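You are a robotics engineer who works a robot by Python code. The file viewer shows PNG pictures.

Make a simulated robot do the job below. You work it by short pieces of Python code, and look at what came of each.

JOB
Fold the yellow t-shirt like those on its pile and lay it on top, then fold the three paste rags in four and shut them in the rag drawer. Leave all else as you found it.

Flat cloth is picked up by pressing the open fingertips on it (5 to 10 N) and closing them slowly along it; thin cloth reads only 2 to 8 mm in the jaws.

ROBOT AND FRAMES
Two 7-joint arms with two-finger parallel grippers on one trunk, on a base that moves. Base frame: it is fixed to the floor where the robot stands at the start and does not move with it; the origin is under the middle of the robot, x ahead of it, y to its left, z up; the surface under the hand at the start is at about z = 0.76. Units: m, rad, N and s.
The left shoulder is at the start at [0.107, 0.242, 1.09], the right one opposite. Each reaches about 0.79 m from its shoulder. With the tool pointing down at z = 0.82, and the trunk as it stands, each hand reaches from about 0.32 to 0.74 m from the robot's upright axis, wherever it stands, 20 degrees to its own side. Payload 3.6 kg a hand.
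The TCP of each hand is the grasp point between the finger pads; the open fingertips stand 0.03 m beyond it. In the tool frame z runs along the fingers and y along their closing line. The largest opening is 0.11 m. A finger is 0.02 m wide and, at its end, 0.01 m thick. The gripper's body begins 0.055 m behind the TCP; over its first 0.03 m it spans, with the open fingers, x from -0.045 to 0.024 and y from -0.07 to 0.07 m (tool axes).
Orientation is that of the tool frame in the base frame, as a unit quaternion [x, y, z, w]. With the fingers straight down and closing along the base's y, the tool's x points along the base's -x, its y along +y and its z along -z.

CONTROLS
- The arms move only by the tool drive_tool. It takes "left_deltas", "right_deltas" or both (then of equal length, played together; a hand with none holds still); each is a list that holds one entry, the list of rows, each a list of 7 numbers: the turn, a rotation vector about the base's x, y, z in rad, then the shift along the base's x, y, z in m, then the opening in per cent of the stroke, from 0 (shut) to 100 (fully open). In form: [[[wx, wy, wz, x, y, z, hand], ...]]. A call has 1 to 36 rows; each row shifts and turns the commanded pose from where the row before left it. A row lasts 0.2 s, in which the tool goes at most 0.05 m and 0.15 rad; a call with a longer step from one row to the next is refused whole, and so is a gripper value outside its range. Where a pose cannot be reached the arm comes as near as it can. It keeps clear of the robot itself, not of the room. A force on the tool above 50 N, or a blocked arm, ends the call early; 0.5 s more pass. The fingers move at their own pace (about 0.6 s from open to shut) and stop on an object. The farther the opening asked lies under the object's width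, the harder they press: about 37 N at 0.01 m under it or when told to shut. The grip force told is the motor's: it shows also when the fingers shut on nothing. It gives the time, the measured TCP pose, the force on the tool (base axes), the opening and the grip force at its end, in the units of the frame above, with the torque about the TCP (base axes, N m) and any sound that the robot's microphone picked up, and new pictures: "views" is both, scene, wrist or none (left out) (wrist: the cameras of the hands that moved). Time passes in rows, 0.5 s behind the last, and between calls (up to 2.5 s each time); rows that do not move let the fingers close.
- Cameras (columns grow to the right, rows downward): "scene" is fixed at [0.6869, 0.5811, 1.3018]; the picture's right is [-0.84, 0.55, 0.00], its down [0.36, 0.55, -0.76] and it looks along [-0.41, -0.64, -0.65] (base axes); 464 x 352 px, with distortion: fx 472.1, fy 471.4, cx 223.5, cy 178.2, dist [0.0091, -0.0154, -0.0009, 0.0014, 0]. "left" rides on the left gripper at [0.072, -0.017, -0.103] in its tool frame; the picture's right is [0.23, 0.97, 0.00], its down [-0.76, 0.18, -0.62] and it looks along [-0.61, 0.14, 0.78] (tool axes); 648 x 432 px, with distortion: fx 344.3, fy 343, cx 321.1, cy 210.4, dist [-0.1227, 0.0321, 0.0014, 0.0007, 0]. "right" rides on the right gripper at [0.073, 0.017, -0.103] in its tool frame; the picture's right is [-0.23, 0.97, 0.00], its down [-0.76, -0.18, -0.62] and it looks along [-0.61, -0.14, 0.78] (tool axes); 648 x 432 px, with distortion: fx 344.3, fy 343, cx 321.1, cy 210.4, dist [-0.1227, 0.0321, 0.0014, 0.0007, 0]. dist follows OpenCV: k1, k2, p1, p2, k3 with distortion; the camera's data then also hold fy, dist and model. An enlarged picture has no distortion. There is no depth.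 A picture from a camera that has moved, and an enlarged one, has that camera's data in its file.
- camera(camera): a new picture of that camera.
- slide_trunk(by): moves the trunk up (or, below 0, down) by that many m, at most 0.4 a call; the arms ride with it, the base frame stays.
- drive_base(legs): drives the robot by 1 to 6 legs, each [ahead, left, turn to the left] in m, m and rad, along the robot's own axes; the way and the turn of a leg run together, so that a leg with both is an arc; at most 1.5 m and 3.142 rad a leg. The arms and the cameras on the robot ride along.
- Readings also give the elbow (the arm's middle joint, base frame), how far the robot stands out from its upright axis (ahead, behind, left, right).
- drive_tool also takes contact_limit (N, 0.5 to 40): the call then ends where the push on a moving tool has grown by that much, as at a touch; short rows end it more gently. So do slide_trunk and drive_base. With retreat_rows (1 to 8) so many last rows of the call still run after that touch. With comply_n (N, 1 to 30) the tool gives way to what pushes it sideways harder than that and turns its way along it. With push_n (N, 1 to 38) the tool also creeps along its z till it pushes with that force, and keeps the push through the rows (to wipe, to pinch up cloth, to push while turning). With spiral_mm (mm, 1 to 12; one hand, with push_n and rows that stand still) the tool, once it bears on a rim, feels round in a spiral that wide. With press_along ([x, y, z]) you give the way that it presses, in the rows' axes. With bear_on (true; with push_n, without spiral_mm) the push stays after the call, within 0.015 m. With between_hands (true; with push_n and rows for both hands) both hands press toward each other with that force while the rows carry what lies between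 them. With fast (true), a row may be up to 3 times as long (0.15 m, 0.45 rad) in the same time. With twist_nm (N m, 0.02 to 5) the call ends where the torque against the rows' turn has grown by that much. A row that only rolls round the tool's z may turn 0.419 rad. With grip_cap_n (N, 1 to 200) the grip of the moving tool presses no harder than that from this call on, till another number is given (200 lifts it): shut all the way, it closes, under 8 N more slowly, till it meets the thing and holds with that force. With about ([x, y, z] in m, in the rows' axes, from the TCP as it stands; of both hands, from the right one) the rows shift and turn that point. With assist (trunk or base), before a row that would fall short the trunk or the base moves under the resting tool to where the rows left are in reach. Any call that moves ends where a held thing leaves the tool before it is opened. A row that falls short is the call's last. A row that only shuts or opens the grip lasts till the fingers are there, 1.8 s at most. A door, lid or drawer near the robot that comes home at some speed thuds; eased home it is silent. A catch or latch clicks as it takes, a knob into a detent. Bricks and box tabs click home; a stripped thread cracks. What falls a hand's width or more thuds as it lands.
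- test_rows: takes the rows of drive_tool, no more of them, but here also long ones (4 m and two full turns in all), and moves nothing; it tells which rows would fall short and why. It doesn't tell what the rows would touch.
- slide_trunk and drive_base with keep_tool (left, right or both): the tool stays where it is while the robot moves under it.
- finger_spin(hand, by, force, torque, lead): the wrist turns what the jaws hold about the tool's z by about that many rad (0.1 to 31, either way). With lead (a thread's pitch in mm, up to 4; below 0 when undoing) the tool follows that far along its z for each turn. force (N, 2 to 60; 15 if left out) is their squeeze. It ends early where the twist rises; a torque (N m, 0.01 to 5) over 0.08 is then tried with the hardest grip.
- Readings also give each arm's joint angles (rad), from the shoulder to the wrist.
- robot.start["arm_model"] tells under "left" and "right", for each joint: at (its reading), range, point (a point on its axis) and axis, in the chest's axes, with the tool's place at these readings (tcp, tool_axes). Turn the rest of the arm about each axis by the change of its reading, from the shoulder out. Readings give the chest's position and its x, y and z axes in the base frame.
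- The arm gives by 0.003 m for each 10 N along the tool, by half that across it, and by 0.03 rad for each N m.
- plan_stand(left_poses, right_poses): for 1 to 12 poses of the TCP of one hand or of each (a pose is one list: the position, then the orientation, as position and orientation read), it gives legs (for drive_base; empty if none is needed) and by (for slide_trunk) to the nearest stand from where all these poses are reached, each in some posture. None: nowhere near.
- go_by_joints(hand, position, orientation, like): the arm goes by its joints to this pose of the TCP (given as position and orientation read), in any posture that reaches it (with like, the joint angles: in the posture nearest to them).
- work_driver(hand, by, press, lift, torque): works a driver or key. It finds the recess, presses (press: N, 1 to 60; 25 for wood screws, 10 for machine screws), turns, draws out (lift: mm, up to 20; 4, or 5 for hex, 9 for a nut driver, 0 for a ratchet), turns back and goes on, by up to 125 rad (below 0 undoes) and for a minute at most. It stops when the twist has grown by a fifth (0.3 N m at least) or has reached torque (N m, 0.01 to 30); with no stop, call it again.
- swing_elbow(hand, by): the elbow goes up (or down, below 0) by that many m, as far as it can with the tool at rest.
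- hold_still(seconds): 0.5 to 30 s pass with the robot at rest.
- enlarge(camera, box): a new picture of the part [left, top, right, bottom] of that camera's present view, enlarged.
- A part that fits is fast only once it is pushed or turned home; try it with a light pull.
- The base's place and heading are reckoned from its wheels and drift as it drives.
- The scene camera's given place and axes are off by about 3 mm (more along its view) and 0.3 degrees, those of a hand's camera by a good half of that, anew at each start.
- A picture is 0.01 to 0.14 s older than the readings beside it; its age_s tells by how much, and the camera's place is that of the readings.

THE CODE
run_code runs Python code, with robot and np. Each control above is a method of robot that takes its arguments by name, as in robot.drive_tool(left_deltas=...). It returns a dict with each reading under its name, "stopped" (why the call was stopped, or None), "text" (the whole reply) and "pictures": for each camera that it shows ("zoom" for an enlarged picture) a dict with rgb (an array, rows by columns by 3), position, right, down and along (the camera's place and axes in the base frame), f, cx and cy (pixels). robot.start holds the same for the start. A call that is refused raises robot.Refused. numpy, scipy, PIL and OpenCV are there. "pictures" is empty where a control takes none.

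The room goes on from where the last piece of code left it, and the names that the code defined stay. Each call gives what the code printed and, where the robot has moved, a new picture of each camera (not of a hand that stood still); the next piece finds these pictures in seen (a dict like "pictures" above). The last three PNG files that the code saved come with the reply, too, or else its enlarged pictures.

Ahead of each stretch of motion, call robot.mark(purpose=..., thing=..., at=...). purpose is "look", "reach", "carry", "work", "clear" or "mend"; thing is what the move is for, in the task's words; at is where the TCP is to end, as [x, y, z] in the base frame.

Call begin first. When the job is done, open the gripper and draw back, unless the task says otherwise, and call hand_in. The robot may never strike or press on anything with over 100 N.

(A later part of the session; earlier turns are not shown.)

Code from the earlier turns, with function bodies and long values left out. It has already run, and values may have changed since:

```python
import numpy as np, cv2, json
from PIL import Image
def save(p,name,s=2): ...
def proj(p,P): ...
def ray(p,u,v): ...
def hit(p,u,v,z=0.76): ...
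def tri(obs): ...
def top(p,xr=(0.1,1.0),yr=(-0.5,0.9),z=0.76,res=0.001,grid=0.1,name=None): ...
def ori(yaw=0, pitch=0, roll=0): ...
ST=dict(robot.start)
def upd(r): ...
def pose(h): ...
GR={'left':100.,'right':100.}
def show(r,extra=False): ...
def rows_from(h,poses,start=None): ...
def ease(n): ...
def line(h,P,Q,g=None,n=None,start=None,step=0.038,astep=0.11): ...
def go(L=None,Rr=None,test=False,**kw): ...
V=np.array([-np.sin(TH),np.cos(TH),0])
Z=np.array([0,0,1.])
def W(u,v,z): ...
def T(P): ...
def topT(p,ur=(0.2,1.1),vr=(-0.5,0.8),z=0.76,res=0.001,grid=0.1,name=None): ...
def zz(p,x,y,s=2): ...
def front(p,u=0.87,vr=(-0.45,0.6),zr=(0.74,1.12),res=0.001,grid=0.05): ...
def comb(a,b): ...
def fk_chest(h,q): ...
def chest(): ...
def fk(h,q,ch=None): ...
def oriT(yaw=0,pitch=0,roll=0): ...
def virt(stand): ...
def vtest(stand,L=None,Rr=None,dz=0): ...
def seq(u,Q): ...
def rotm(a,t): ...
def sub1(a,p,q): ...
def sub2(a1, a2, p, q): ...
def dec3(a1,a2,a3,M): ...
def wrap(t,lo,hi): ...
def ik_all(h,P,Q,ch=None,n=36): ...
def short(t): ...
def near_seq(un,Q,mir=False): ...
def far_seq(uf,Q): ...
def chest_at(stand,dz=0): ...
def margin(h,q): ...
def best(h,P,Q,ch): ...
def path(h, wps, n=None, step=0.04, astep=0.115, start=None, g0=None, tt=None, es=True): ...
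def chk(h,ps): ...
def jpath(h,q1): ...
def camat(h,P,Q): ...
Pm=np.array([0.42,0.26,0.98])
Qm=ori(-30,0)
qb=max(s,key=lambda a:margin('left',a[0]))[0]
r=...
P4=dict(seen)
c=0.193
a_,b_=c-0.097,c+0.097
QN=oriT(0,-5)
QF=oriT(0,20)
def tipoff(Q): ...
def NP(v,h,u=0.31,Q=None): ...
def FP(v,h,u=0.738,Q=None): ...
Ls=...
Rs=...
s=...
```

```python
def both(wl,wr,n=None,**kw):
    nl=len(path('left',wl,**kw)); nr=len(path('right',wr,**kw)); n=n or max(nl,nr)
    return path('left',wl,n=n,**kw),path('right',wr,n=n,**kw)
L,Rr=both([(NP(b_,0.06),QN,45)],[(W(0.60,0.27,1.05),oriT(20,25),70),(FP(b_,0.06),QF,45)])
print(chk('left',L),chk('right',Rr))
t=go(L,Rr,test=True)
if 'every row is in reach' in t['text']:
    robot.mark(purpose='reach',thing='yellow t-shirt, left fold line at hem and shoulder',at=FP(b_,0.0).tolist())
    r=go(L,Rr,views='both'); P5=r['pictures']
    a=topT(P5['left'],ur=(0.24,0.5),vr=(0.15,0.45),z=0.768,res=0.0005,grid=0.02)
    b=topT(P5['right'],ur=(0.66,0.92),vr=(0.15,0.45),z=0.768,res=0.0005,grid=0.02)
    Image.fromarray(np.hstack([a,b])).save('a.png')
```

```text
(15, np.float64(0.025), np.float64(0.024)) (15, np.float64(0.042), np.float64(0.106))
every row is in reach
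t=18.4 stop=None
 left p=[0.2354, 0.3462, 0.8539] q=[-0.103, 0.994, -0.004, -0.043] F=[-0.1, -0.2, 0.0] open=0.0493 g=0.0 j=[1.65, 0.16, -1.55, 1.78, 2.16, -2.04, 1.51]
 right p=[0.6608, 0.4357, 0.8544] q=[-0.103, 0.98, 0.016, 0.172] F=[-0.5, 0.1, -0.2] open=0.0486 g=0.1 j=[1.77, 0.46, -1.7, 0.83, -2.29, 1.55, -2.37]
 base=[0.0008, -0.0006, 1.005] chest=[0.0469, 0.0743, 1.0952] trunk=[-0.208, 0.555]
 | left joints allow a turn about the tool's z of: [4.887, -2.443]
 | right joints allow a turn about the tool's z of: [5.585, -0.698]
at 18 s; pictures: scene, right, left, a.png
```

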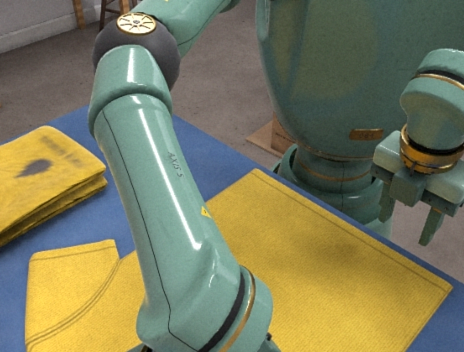

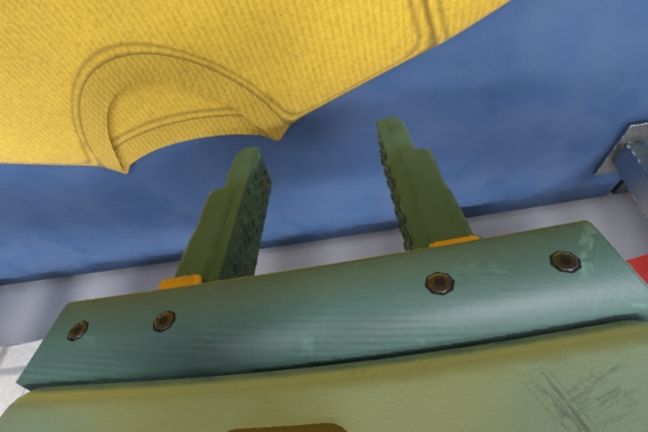

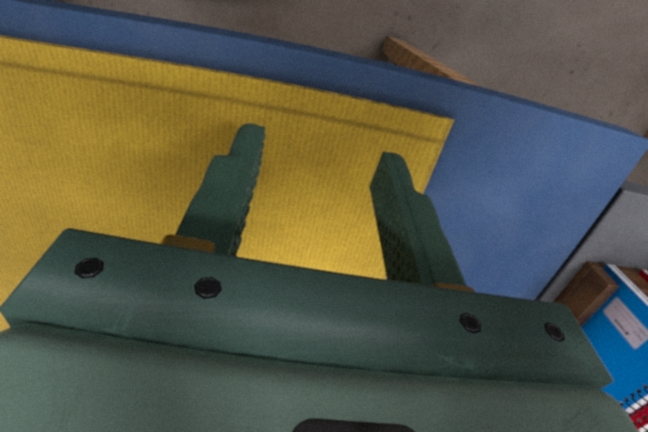

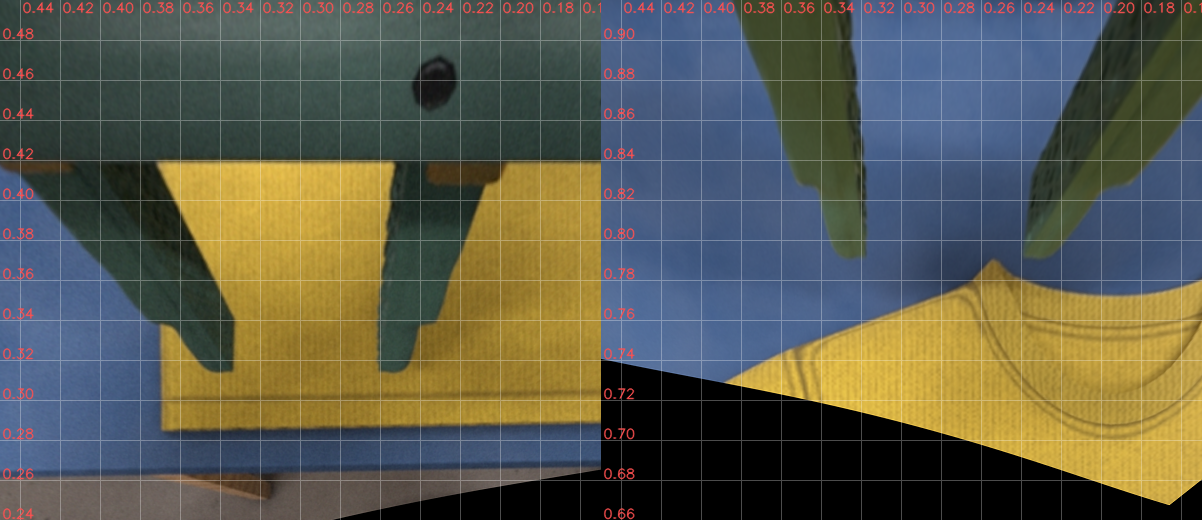

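```python
def still(gs): return [[[0,0,0,0,0,0,float(g)] for g in gs]]
def pinch(hands,g0=45,n0=5,n1=8,f=7,views='both',**kw):
    gs=[g0]*n0+list(np.linspace(g0,0,n1+1)[1:])+[0,0]
    r=upd(robot.drive_tool(**{h+'_deltas':still(gs) for h in hands},push_n=f,press_along=[0,0,-1],views=views,**kw))
    for h in hands: GR[h]=0.
    show(r); return r
L,Rr=both([(NP(0.285,0.012,0.316),QN,45)],[(FP(0.29,0.012),QF,45)],n=3)
r=go(L,Rr)
r=pinch(['left','right']); P6=r['pictures']
print(T(ST['left_position']),T(ST['right_position']))
```

```text
t=19.5 stop=None
 left p=[0.2429, 0.3427, 0.804] q=[-0.103, 0.994, -0.004, -0.044] F=[0.0, -0.2, -0.1] open=0.0493 g=0.0 j=[1.52, 0.13, -1.57, 1.72, 2.01, -2.02, 1.45]
 right p=[0.6602, 0.4372, 0.8053] q=[-0.101, 0.979, 0.02, 0.174] F=[0.2, 0.3, 0.2] open=0.0486 g=0.0 j=[1.67, 0.42, -1.69, 0.75, -2.29, 1.44, -2.32]
 base=[0.0008, -0.0006, 1.005] chest=[0.0469, 0.0741, 1.095] trunk=[-0.208, 0.555]
 | left joints allow a turn about the tool's z of: [4.887, -2.443]
 | right joints allow a turn about the tool's z of: [5.411, -0.698]
t=25.5 stop=None
 left p=[0.2428, 0.3427, 0.7904] q=[-0.104, 0.994, -0.003, -0.042] F=[-0.6, 0.1, 4.6] open=0.0033 g=36.0 j=[1.49, 0.13, -1.58, 1.7, 1.96, -1.99, 1.43]
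 right p=[0.6599, 0.4374, 0.8009] q=[-0.103, 0.979, 0.021, 0.174] F=[-1.5, -0.3, 9.1] open=0.0033 g=37.2 j=[1.66, 0.41, -1.68, 0.73, -2.28, 1.43, -2.33]
 base=[0.0008, -0.0006, 1.005] chest=[0.0457, 0.0736, 1.0951] trunk=[-0.208, 0.555]
 | left joints allow a turn about the tool's z of: [4.712, -1.745]
 | right joints allow a turn about the tool's z of: [5.411, -0.698]
[0.3087 0.2847 0.7904] [0.7364 0.2906 0.8009]
at 26 s; pictures: scene, right, left
```

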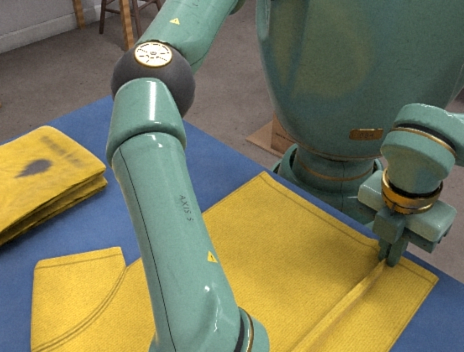

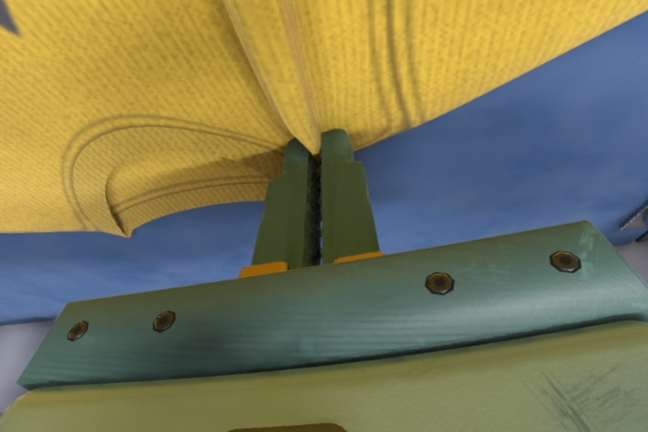

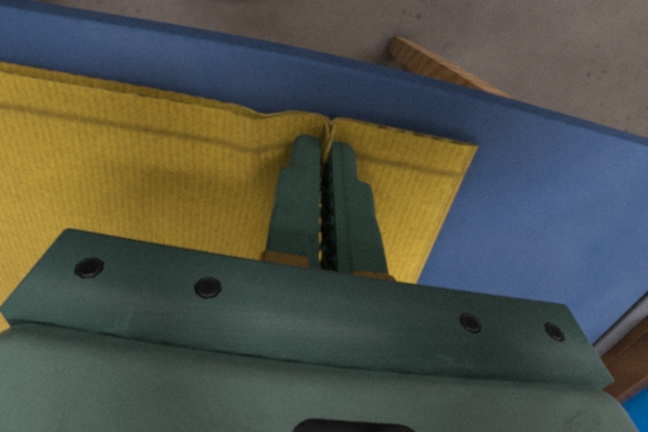

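```python
z=robot.enlarge(camera='left',box=[260,90,400,183])['pictures']['zoom']; save(z,'a.png',1.7)
z=robot.enlarge(camera='right',box=[220,80,400,200])['pictures']['zoom']; save(z,'b.png',1.7)
```

```text
at 26 s; pictures: a.png, b.png
```

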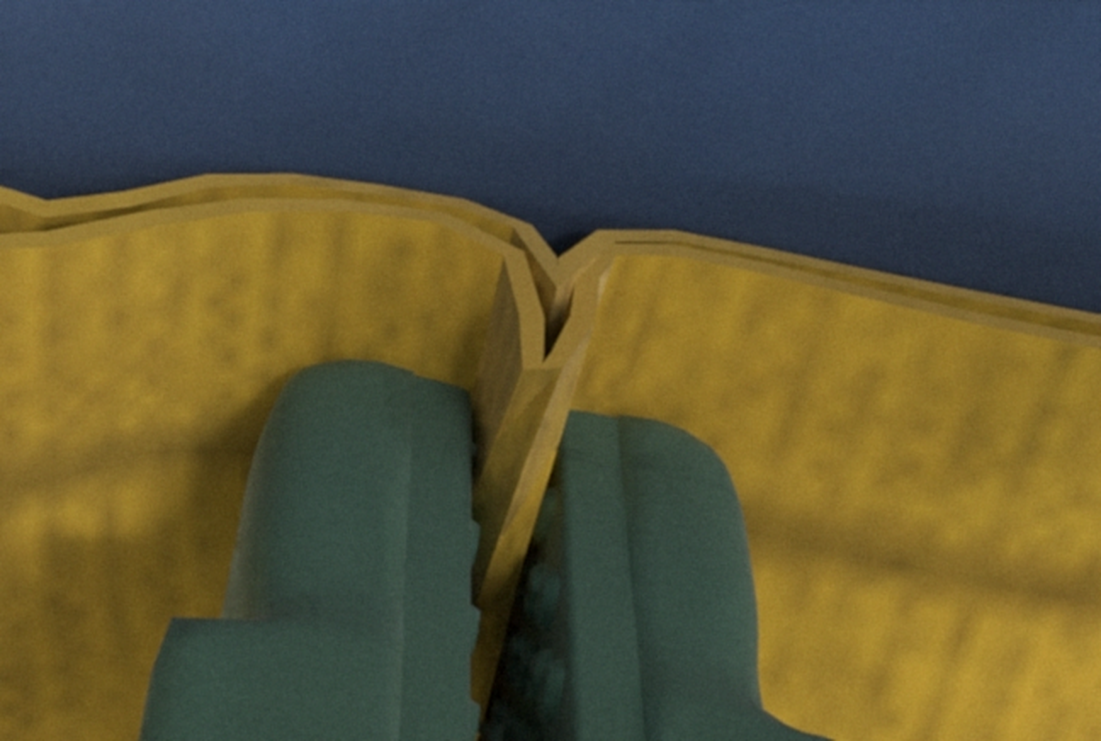

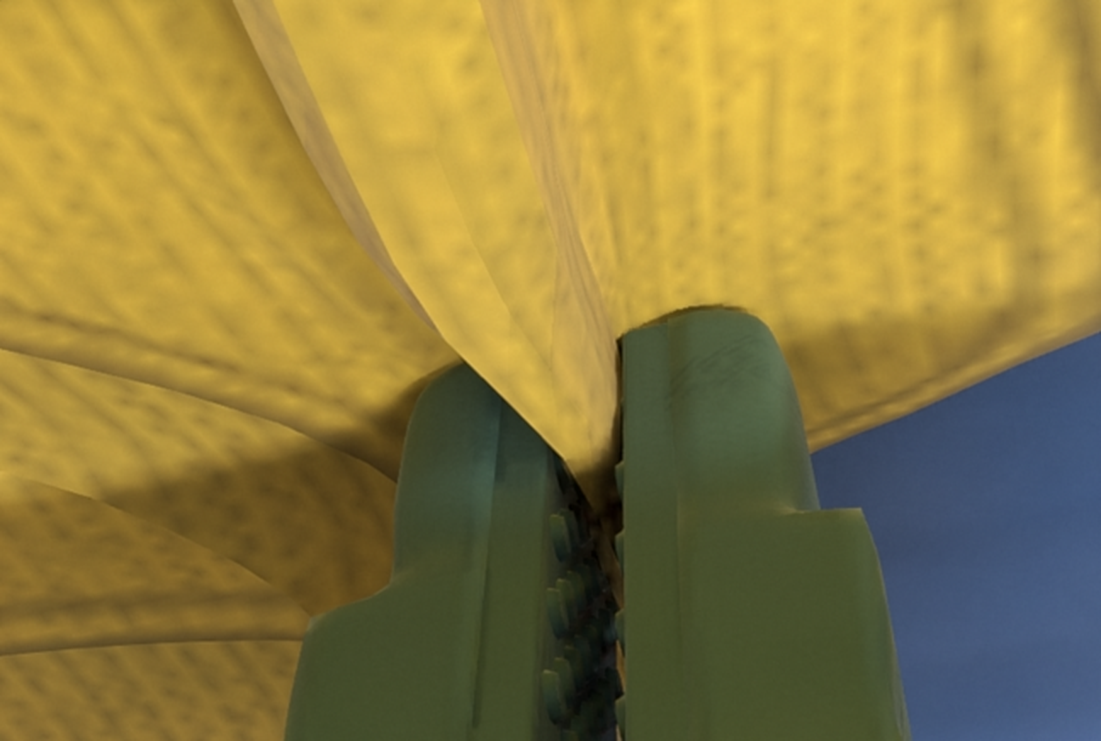

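```python
pl0,_=pose('left');pr0,_=pose('right')
pl0=pl0+Z*0.001;pr0=pr0+Z*0.002
def off(du,dv,dz): return W(du,dv,dz)
wl=[(pl0+off(-0.002,-0.012,0.025),QN,0),(pl0+off(-0.004,-0.178,0.19),QN,0)]
wr=[(pr0+off(0.001,-0.012,0.025),QF,0),(pr0+off(0.002,-0.182,0.195),QF,0)]
L,Rr=both(wl,wr,n=11)
print(chk('left',L),chk('right',Rr))
t=go(L,Rr,test=True)
if 'every row is in reach' in t['text']:
    robot.mark(purpose='work',thing='yellow t-shirt, fold the left side behind',at=(pr0+off(0,0.01,0.005)).tolist())
    r=go(L,Rr,views='both'); P7=r['pictures']
```

```text
(11, np.float64(0.03), np.float64(0.002)) (11, np.float64(0.031), np.float64(0.003))
every row is in reach
t=28.1 stop=None
 left p=[0.2759, 0.1669, 0.9791] q=[-0.106, 0.993, -0.006, -0.045] F=[1.4, -0.1, -0.5] open=0.0033 g=35.3 j=[2.01, -0.31, -1.45, 1.66, 2.52, -2.02, 1.86]
 right p=[0.6995, 0.2582, 0.9924] q=[-0.103, 0.98, 0.018, 0.172] F=[-2.0, -0.2, -0.5] open=0.0033 g=37.4 j=[2.17, 1.07, -1.81, 1.51, -2.32, 1.86, -2.5]
 base=[0.0008, -0.0006, 1.005] chest=[0.0473, 0.0735, 1.0951] trunk=[-0.208, 0.555]
 | left joints allow a turn about the tool's z of: [5.411, -1.745]
 | right joints allow a turn about the tool's z of: [5.76, -0.524]
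at 28 s; pictures: scene, right, left
```

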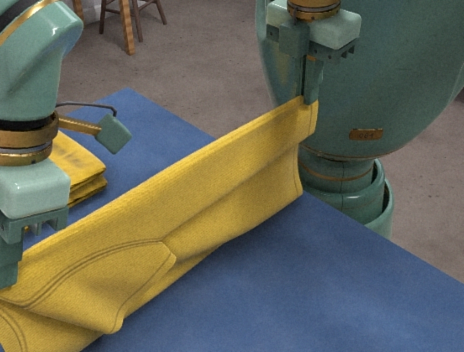

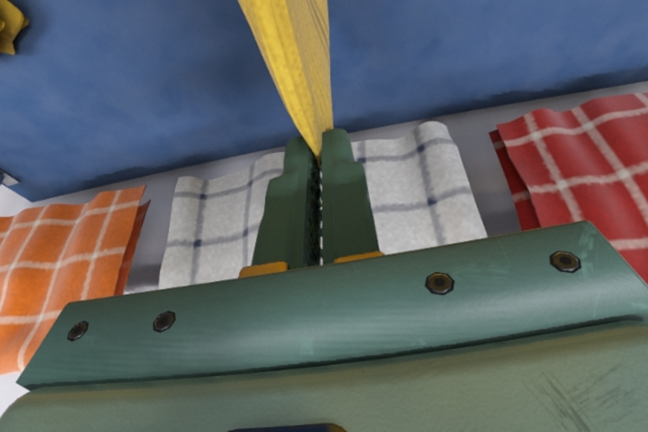

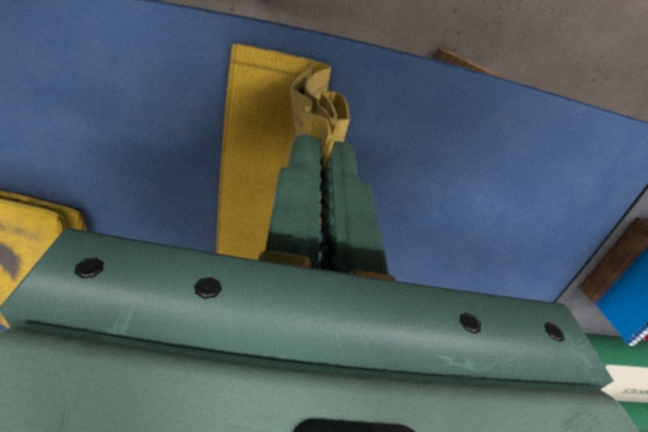

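```python
z=robot.enlarge(camera='scene',box=[0,200,200,352])['pictures']['zoom']; save(z,'a.png',2.5)
z2=robot.enlarge(camera='left',box=[220,20,420,153])['pictures']['zoom']; save(z2,'b.png',1.7)
for n,u,v in[('armpit',163,241),('cuff lo',176,258),('cuff mid',118,331)]:
    d=ray(P7['scene'],u,v);o=P7['scene']['position']
    print(n,[T(o+d*(vv-o@V)/(d@V)) for vv in(0.11,0.13,0.15)])
```

```text
armpit [array([0.5771, 0.11  , 0.8814]), array([0.5907, 0.13  , 0.908 ]), array([0.6044, 0.15  , 0.9347])]
cuff lo [array([0.5607, 0.11  , 0.8364]), array([0.5754, 0.13  , 0.8659]), array([0.5901, 0.15  , 0.8954])]
cuff mid [array([0.6592, 0.11  , 0.7819]), array([0.6677, 0.13  , 0.8149]), array([0.6762, 0.15  , 0.8478])]
at 30 s; pictures: a.png, b.png
```

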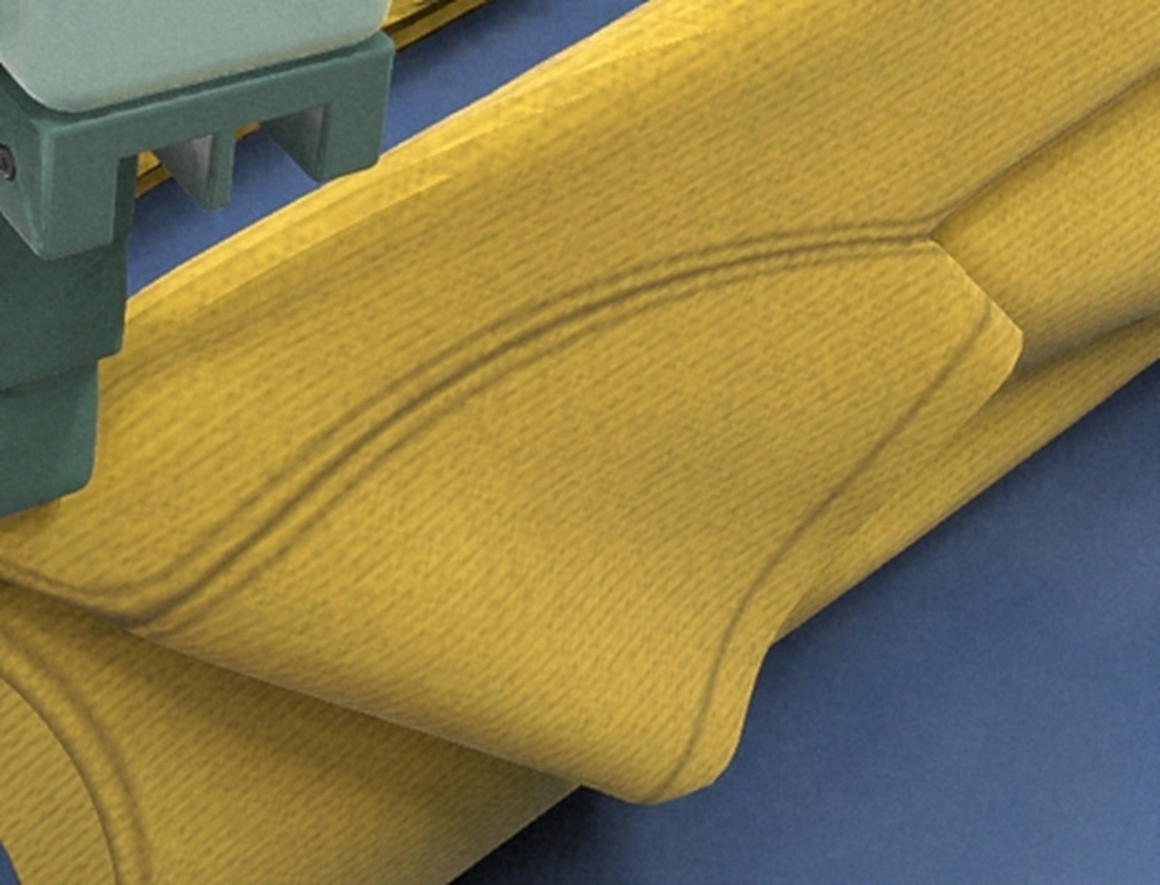

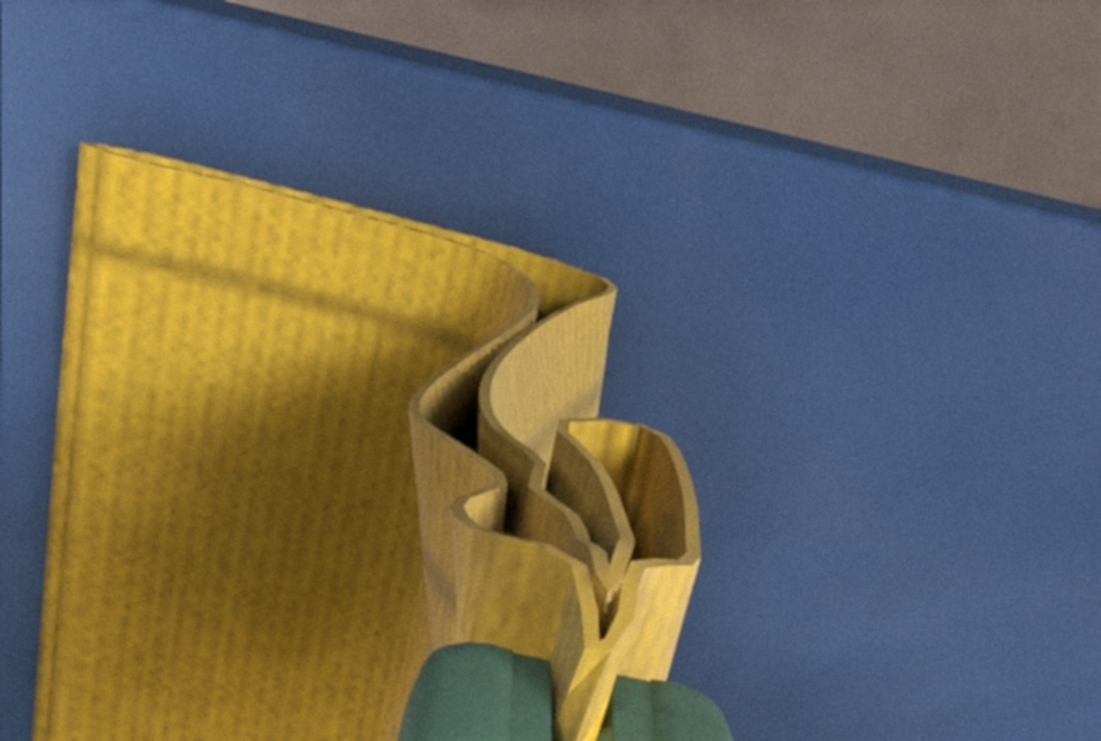

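```python
wl=[(pl0+off(-0.003,-0.025,0.028),QN,0),(pl0+off(-0.002,0.012,0.009),QN,0)]
wr=[(pr0+off(0.002,-0.025,0.028),QF,0),(pr0+off(0.001,0.012,0.009),QF,0)]
L,Rr=both(wl,wr,n=13)
print(chk('left',L),chk('right',Rr))
t=go(L,Rr,test=True)
if 'every row is in reach' in t['text']:
    r=go(L,Rr,views='both'); P8=r['pictures']
    z2=robot.enlarge(camera='left',box=[120,40,420,240])['pictures']['zoom']; save(z2,'b.png',1.7)
```

```text
(13, np.float64(0.025), np.float64(0.001)) (13, np.float64(0.026), np.float64(0.0))
every row is in reach
t=32.9 stop=None
 left p=[0.2387, 0.355, 0.7998] q=[-0.104, 0.994, -0.005, -0.043] F=[0.5, -0.8, -0.1] open=0.0033 g=35.6 j=[1.54, 0.16, -1.59, 1.71, 2.0, -1.96, 1.4]
 right p=[0.6591, 0.4497, 0.8126] q=[-0.1, 0.98, 0.017, 0.171] F=[-0.6, -0.2, -0.6] open=0.0033 g=36.9 j=[1.69, 0.35, -1.71, 0.62, -2.23, 1.44, -2.39]
 base=[0.0008, -0.0006, 1.005] chest=[0.0469, 0.074, 1.0948] trunk=[-0.208, 0.555]
 | left joints allow a turn about the tool's z of: [4.712, -2.443]
 | right joints allow a turn about the tool's z of: [5.585, -0.524]
at 33 s; pictures: scene, right, left, b.png
```

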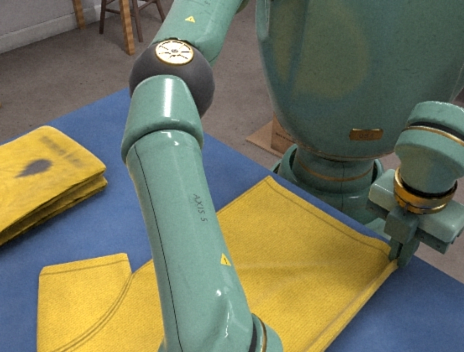

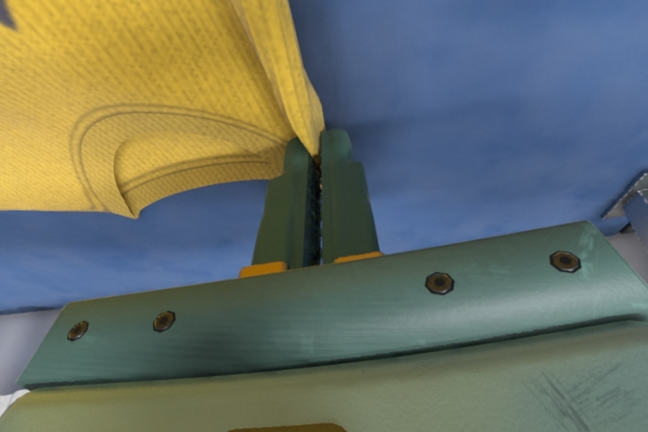

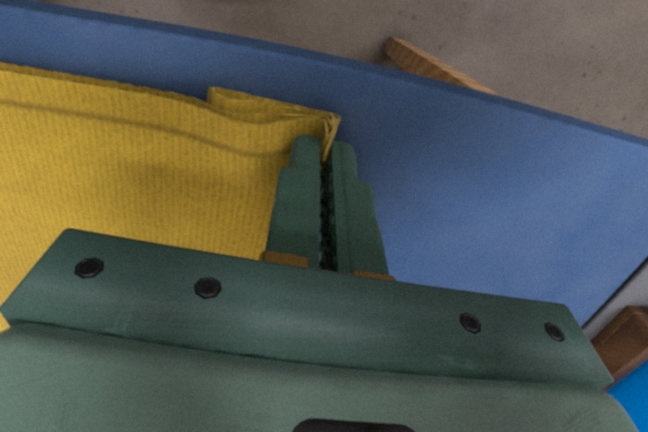

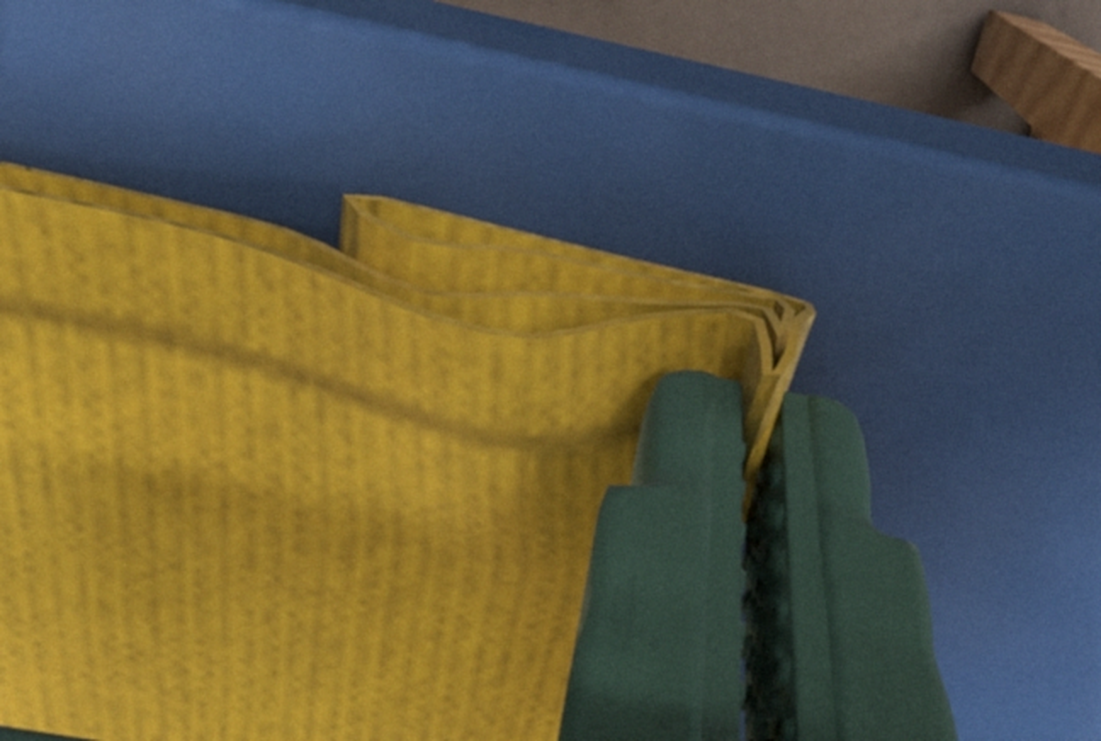

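```python
pl,_=pose('left');pr,_=pose('right')
def rel(p,Q,sg,g=45): return [(p+off(0,sg*0.003,0),Q,g*0.3),(p+off(0,sg*0.008,0.001),Q,g*0.6),(p+off(0,sg*0.014,0.004),Q,g*0.9),(p+off(0,sg*0.018,0.015),Q,g),(p+off(0,sg*0.015,0.04),Q,g)]
L=rel(pl,QN,1);Rr=rel(pr,QF,1)
L+=path('left',[(NP(0.24,0.11,0.316),QN,45),(NP(0.16,0.11,0.316),QN,45)],n=6,start=L[-1][:2],g0=45)
Rr+=path('right',[(FP(0.24,0.12,0.72),QF,45),(FP(0.16,0.12,0.72),QF,45)],n=6,start=Rr[-1][:2],g0=45)
print(chk('left',L),chk('right',Rr))
t=go(L,Rr,test=True)
if 'every row is in reach' in t['text']:
    robot.mark(purpose='clear',thing='yellow t-shirt',at=Rr[-1][0].tolist())
    r=go(L,Rr,views='both'); P9=r['pictures']
    a=topT(P9['left'],ur=(0.24,0.54),vr=(-0.02,0.38),z=0.768,res=0.0007,grid=0.02)
    b=topT(P9['right'],ur=(0.56,0.86),vr=(-0.02,0.38),z=0.768,res=0.0007,grid=0.02)
    s_=topT(P9['scene'],ur=(0.24,0.84),vr=(-0.1,0.38),z=0.768,res=0.0007,grid=0.05)
    ab=np.vstack([b,a]); Image.fromarray(np.hstack([ab[:857],s_[:857]])).save('a.png')
```

```text
(11, np.float64(0.034), np.float64(0.002)) (11, np.float64(0.035), np.float64(0.007))
every row is in reach
t=35.6 stop=None
 left p=[0.269, 0.2212, 0.9029] q=[-0.104, 0.994, -0.004, -0.044] F=[-0.3, -0.4, 0.0] open=0.0495 g=0.0 j=[1.82, -0.17, -1.57, 1.74, 2.3, -1.96, 1.75]
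 right p=[0.6704, 0.307, 0.9138] q=[-0.106, 0.978, 0.019, 0.177] F=[-0.1, 0.2, -0.5] open=0.0499 g=0.2 j=[1.96, 0.96, -1.79, 1.51, -2.34, 1.69, -2.27]
 base=[0.0008, -0.0006, 1.005] chest=[0.0468, 0.0745, 1.0953] trunk=[-0.208, 0.555]
 | left joints allow a turn about the tool's z of: [5.236, -2.094]
 | right joints allow a turn about the tool's z of: [5.585, -0.873]
at 36 s; pictures: scene, right, left, a.png
```

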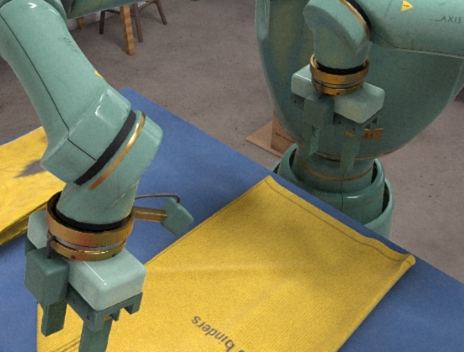

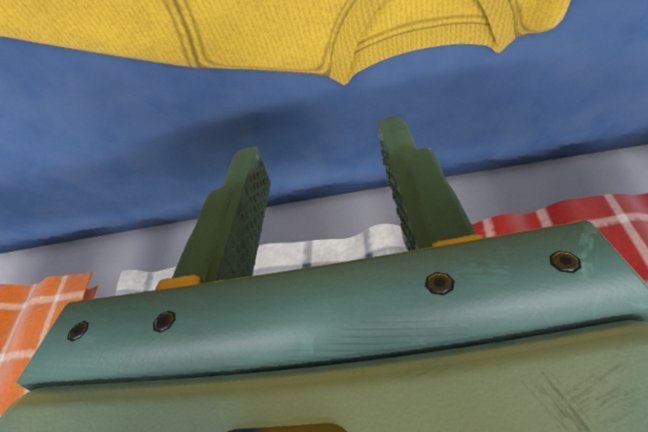

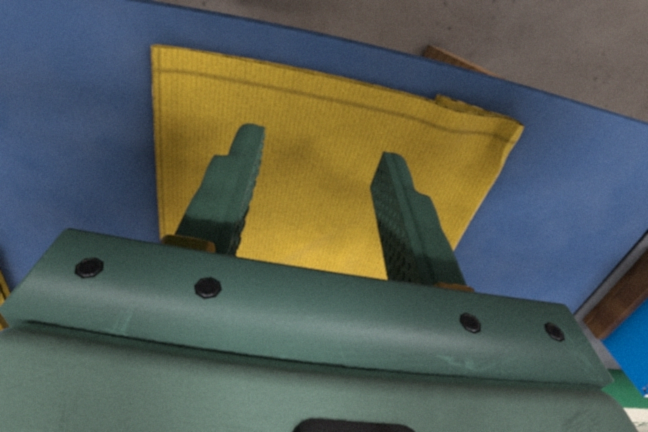

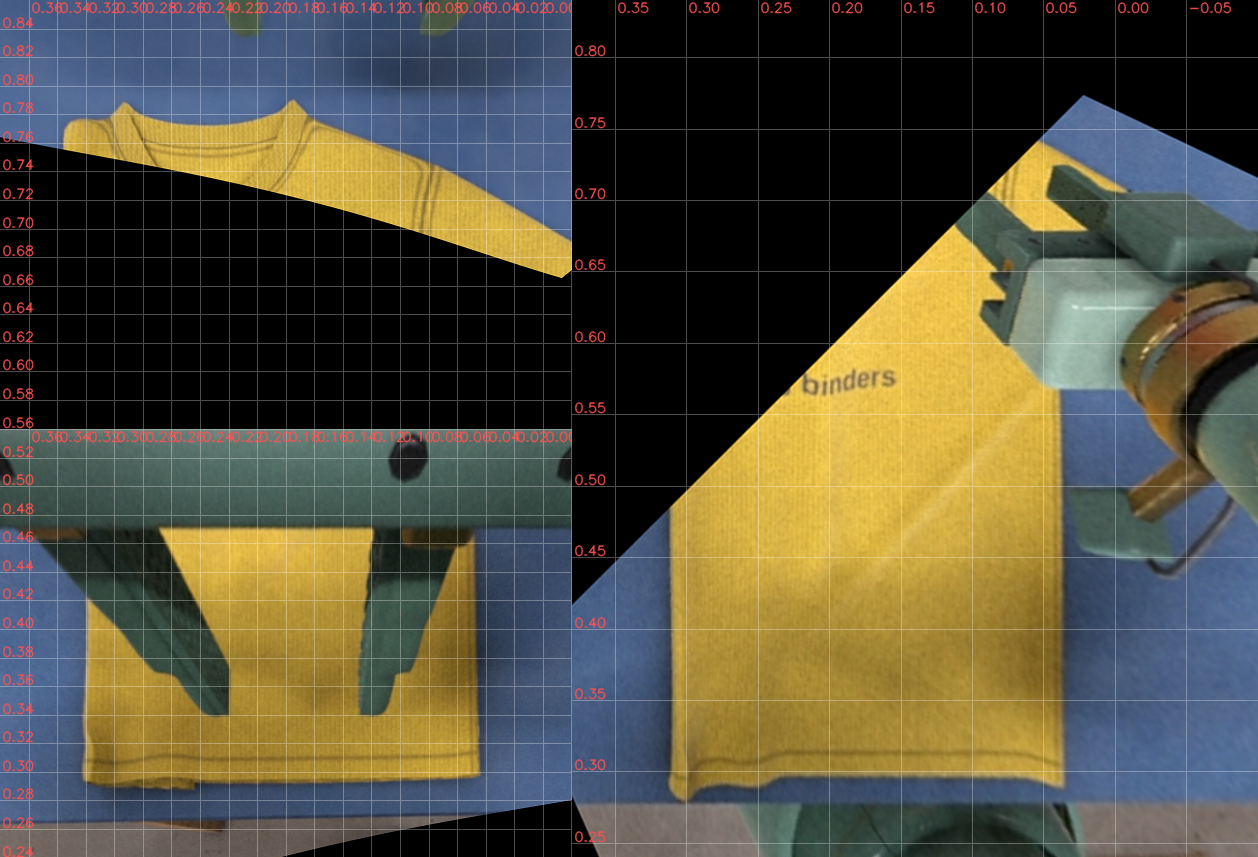

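```python
QF2=oriT(0,24)
an,af=0.130,0.137
Ls=[(NP(v,h,0.325),QN,40) for v,h in[(an,0.012),(an+0.023,0),(an+0.023+0.165,0.175),(an+0.018,0.008)]]
Rs=[(FP(v,h+0.008,Q=QF2),QF2,40) for v,h in[(af,0.012),(af+0.023,0),(af+0.023+0.165,0.178),(af+0.018,0.008)]]
t=go(Ls,Rs,test=True)
def pinch2(shifts,g0=45,n0=3,n1=8,f=7,views='both',**kw):
    a={}
    for h,s in shifts.items():
        s=np.asarray(s,float)
        a[h+'_deltas']=[[[0,0,0,0,0,0,float(g0)]]*n0+[[0,0,0,*map(float,s/n1),float(g)] for g in np.linspace(g0,0,n1+1)[1:]]+[[0,0,0,0,0,0,0.]]]
    r=upd(robot.drive_tool(**a,push_n=f,press_along=[0,0,-1],views=views,**kw))
    for h in shifts: GR[h]=0.
    show(r); return r
if 'every row is in reach' in t['text']:
    robot.mark(purpose='reach',thing='yellow t-shirt, right fold line at hem and shoulder',at=FP(af,0.0,Q=QF2).tolist())
    L,Rr=both([(NP(an,0.05,0.325),QN,45),(NP(an,0.008,0.325),QN,45)],[(FP(af,0.06,Q=QF2),QF2,45),(FP(af,0.014,Q=QF2),QF2,45)],n=5)
    print(chk('left',L),chk('right',Rr))
    r=go(L,Rr)
    r=pinch2({'left':0.022*V,'right':0.022*V}); P10=r['pictures']
    print(T(ST['left_position']),T(ST['right_position']))
```

```text
every row is in reach
(5, np.float64(0.026), np.float64(0.001)) (5, np.float64(0.027), np.float64(0.023))
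t=37.1 stop=None
 left p=[0.2836, 0.1923, 0.8009] q=[-0.104, 0.994, -0.005, -0.045] F=[-0.5, -0.6, -0.2] open=0.0495 g=0.1 j=[1.58, -0.27, -1.72, 1.61, 2.02, -1.86, 1.69]
 right p=[0.6906, 0.2859, 0.8076] q=[-0.102, 0.973, 0.022, 0.204] F=[-0.2, -0.1, 0.0] open=0.0499 g=0.0 j=[1.73, 0.99, -1.79, 1.49, -2.43, 1.41, -2.09]
 base=[0.0008, -0.0006, 1.005] chest=[0.0472, 0.0743, 1.0947] trunk=[-0.208, 0.555]
 | left joints allow a turn about the tool's z of: [5.061, -1.571]
 | right joints allow a turn about the tool's z of: [5.411, -1.047]
t=39.9 stop=None
 left p=[0.2785, 0.2123, 0.7907] q=[-0.102, 0.994, -0.009, -0.041] F=[0.5, -3.1, 6.0] open=0.0018 g=21.7 j=[1.56, -0.2, -1.72, 1.62, 1.98, -1.84, 1.63]
 right p=[0.6854, 0.3075, 0.8006] q=[-0.101, 0.973, 0.021, 0.206] F=[0.0, -3.4, 7.2] open=0.0033 g=31.1 j=[1.71, 0.91, -1.79, 1.41, -2.43, 1.41, -2.08]
 base=[0.0008, -0.0006, 1.005] chest=[0.0462, 0.0734, 1.0947] trunk=[-0.208, 0.555]
 | left joints allow a turn about the tool's z of: [5.061, -1.571]
 | right joints allow a turn about the tool's z of: [5.411, -1.047]
[0.3166 0.1498 0.7907] [0.7344 0.1583 0.8006]
at 40 s; pictures: scene, right, left
```

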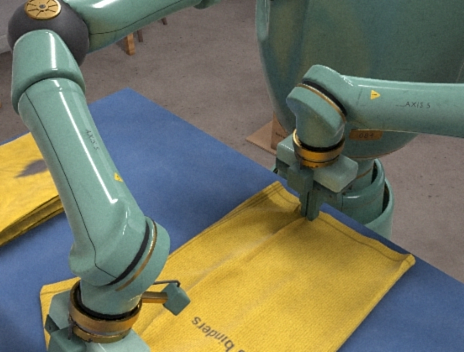

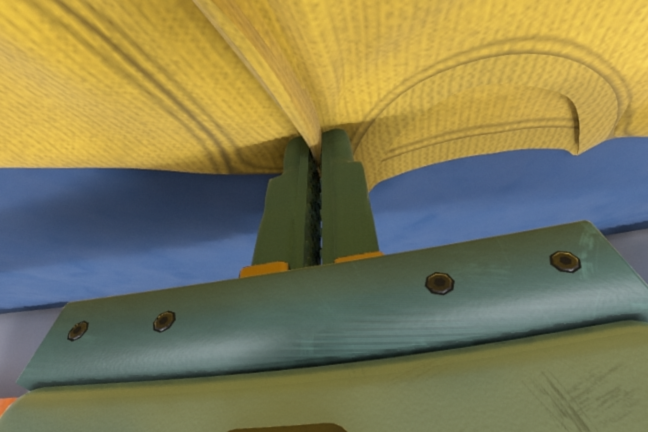

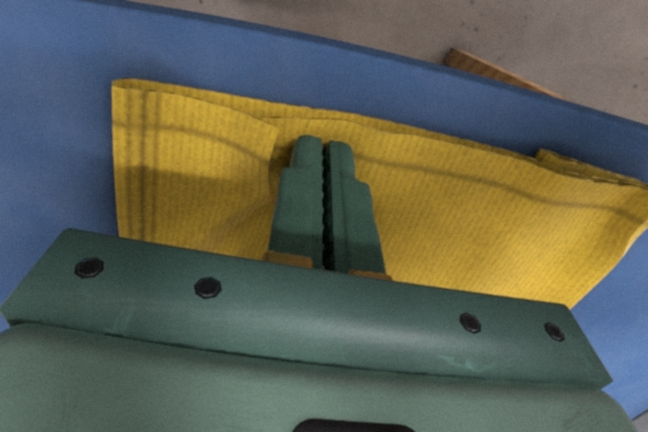

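```python
z=robot.enlarge(camera='left',box=[100,60,400,260])['pictures']['zoom']; save(z,'a.png',1.9)
z=robot.enlarge(camera='scene',box=[240,160,380,266])['pictures']['zoom']; save(z,'b.png',2.2)
```

```text
at 40 s; pictures: a.png, b.png
```

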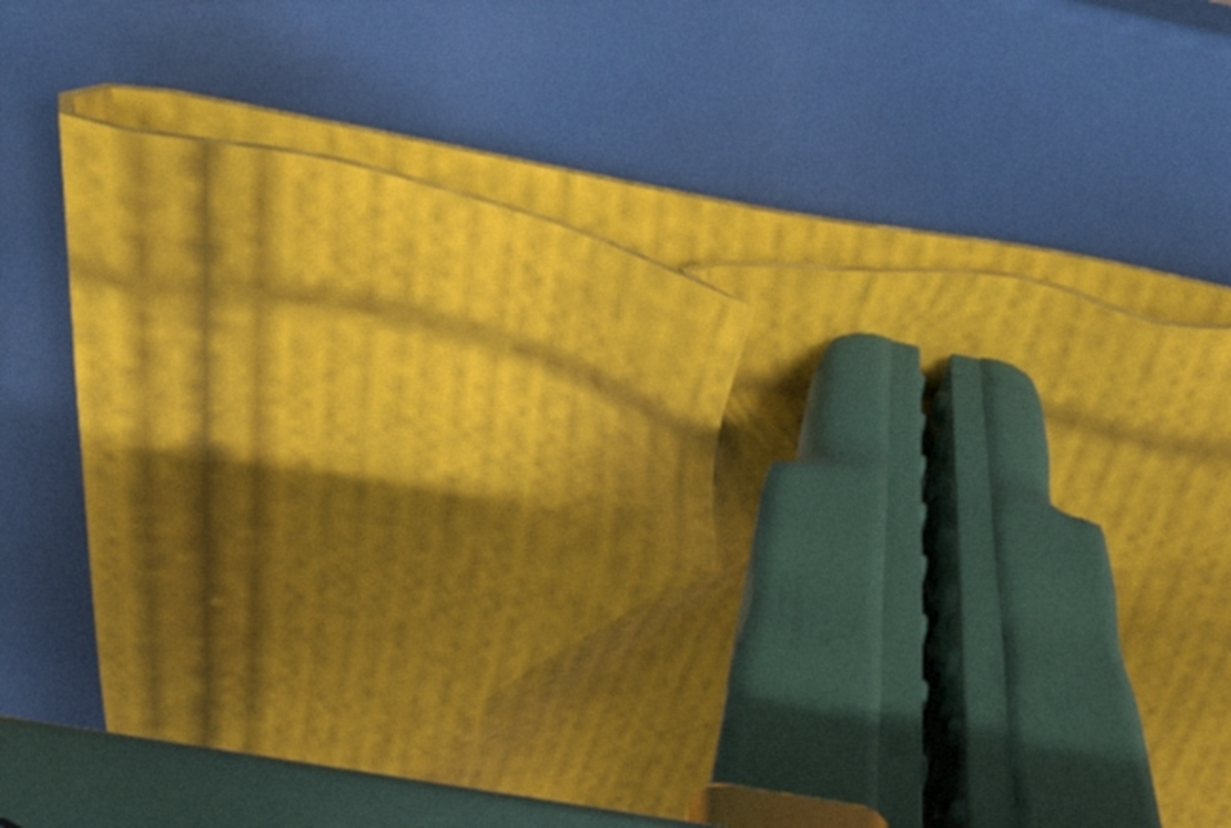

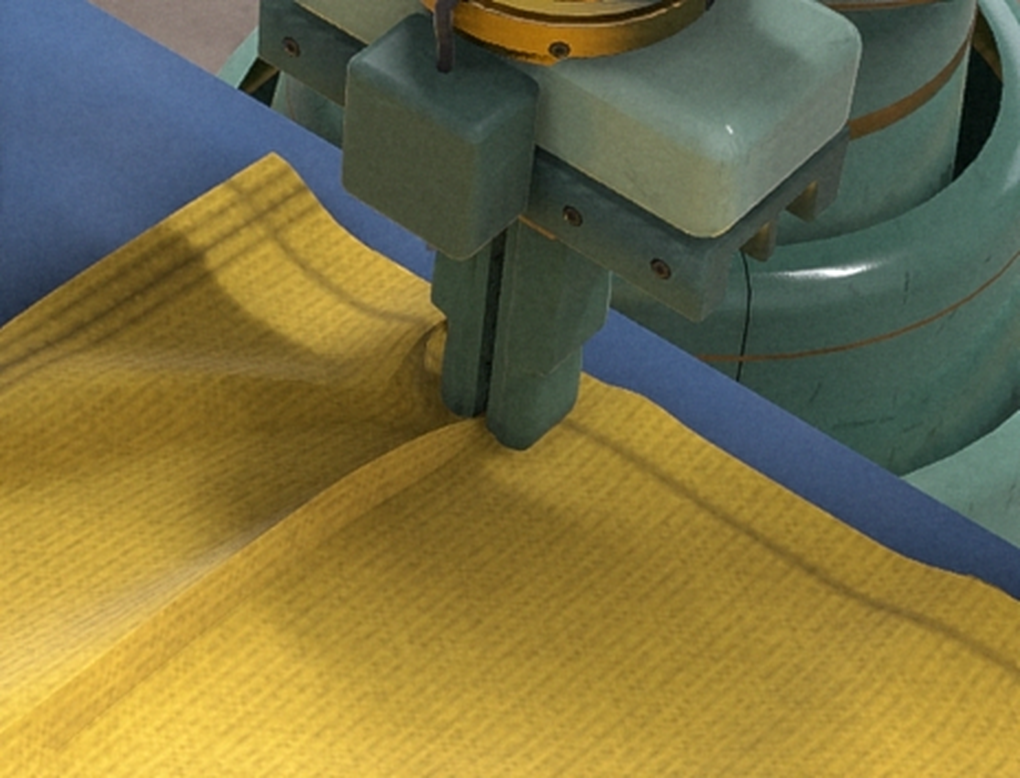

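```python
robot.mark(purpose='mend',thing='yellow t-shirt, hem grip',at=W(0.3166,0.13,0.7905).tolist())
pl,_=pose('left')
L=[(pl+off(0,-0.021*k/6,0),QN,50*k/6) for k in range(1,7)]+[(pl+off(0,-0.021,0),QN,50)]
r=go(L,None,views='both')
z=robot.enlarge(camera='left',box=[100,60,460,300])['pictures']['zoom']; save(z,'a.png',1.9)
```

```text
t=41.6 stop=None
 left p=[0.2826, 0.1949, 0.7907] q=[-0.11, 0.993, -0.001, -0.041] F=[-1.0, 3.7, 8.4] open=0.0539 g=0.1 j=[1.57, -0.26, -1.74, 1.6, 1.98, -1.84, 1.68]
 right p=[0.6853, 0.3081, 0.8005] q=[-0.101, 0.973, 0.021, 0.206] F=[0.3, -2.5, 6.4] open=0.0033 g=31.2 j=[1.71, 0.91, -1.79, 1.41, -2.43, 1.41, -2.08]
 base=[0.0008, -0.0006, 1.005] chest=[0.0461, 0.0738, 1.0948] trunk=[-0.208, 0.555]
 | left joints allow a turn about the tool's z of: [5.061, -1.571]
at 42 s; pictures: scene, left, a.png
```

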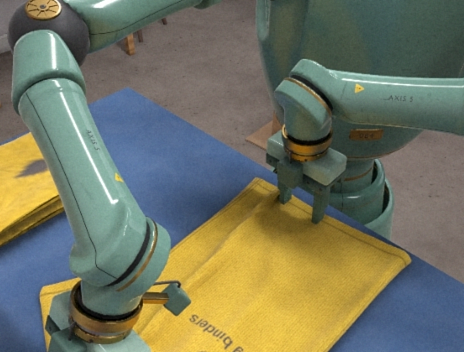

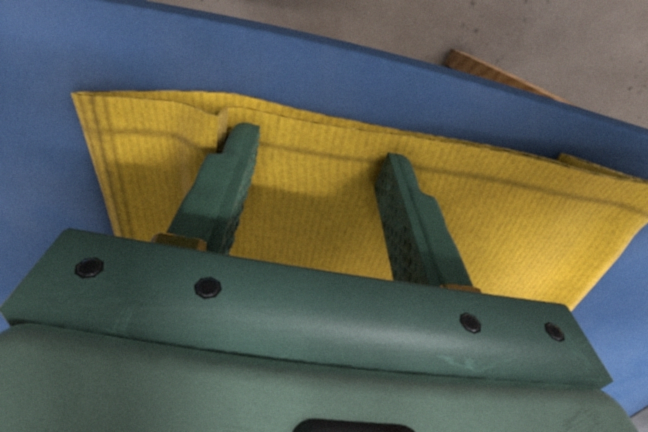

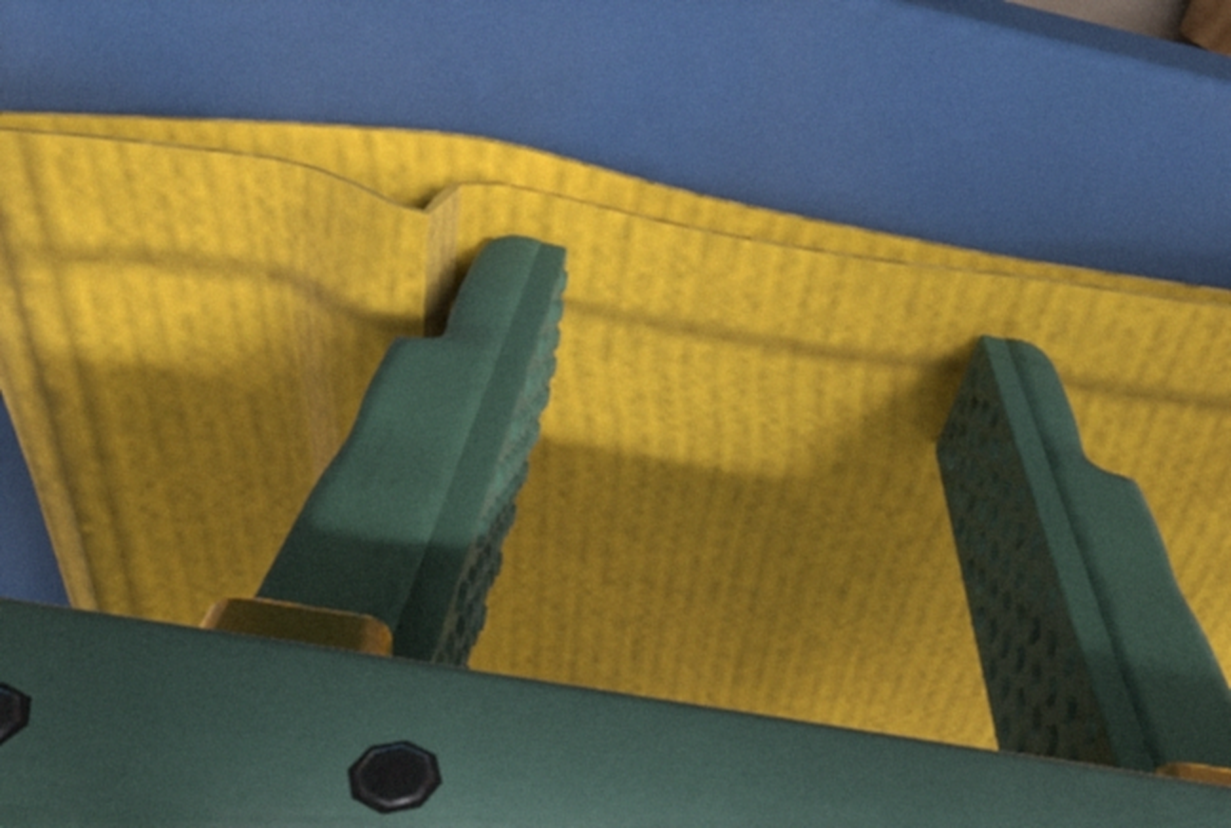

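```python
p=seen['left']; print(T(hit(p,72,93,0.765)),T(hit(p,558,153,0.765)))
r=pinch(['left'],g0=50,n0=3,n1=9,f=9)
z=robot.enlarge(camera='left',box=[100,60,460,300])['pictures']['zoom']; save(z,'a.png',1.9)
```

```text
[0.308  0.0282 0.765 ] [0.2871 0.2368 0.765 ]
t=50.1 stop=None
 left p=[0.2825, 0.1927, 0.7905] q=[-0.109, 0.993, -0.001, -0.045] F=[0.7, -1.1, 8.8] open=0.0040 g=9.6 j=[1.57, -0.27, -1.74, 1.6, 1.99, -1.84, 1.68]
 right p=[0.6853, 0.308, 0.8005] q=[-0.101, 0.973, 0.021, 0.206] F=[0.2, -2.1, 6.6] open=0.0033 g=31.0 j=[1.71, 0.91, -1.79, 1.41, -2.43, 1.41, -2.08]
 base=[0.0008, -0.0006, 1.005] chest=[0.0463, 0.0734, 1.0948] trunk=[-0.208, 0.555]
 | left joints allow a turn about the tool's z of: [5.061, -1.571]
at 50 s; pictures: scene, left, a.png
```

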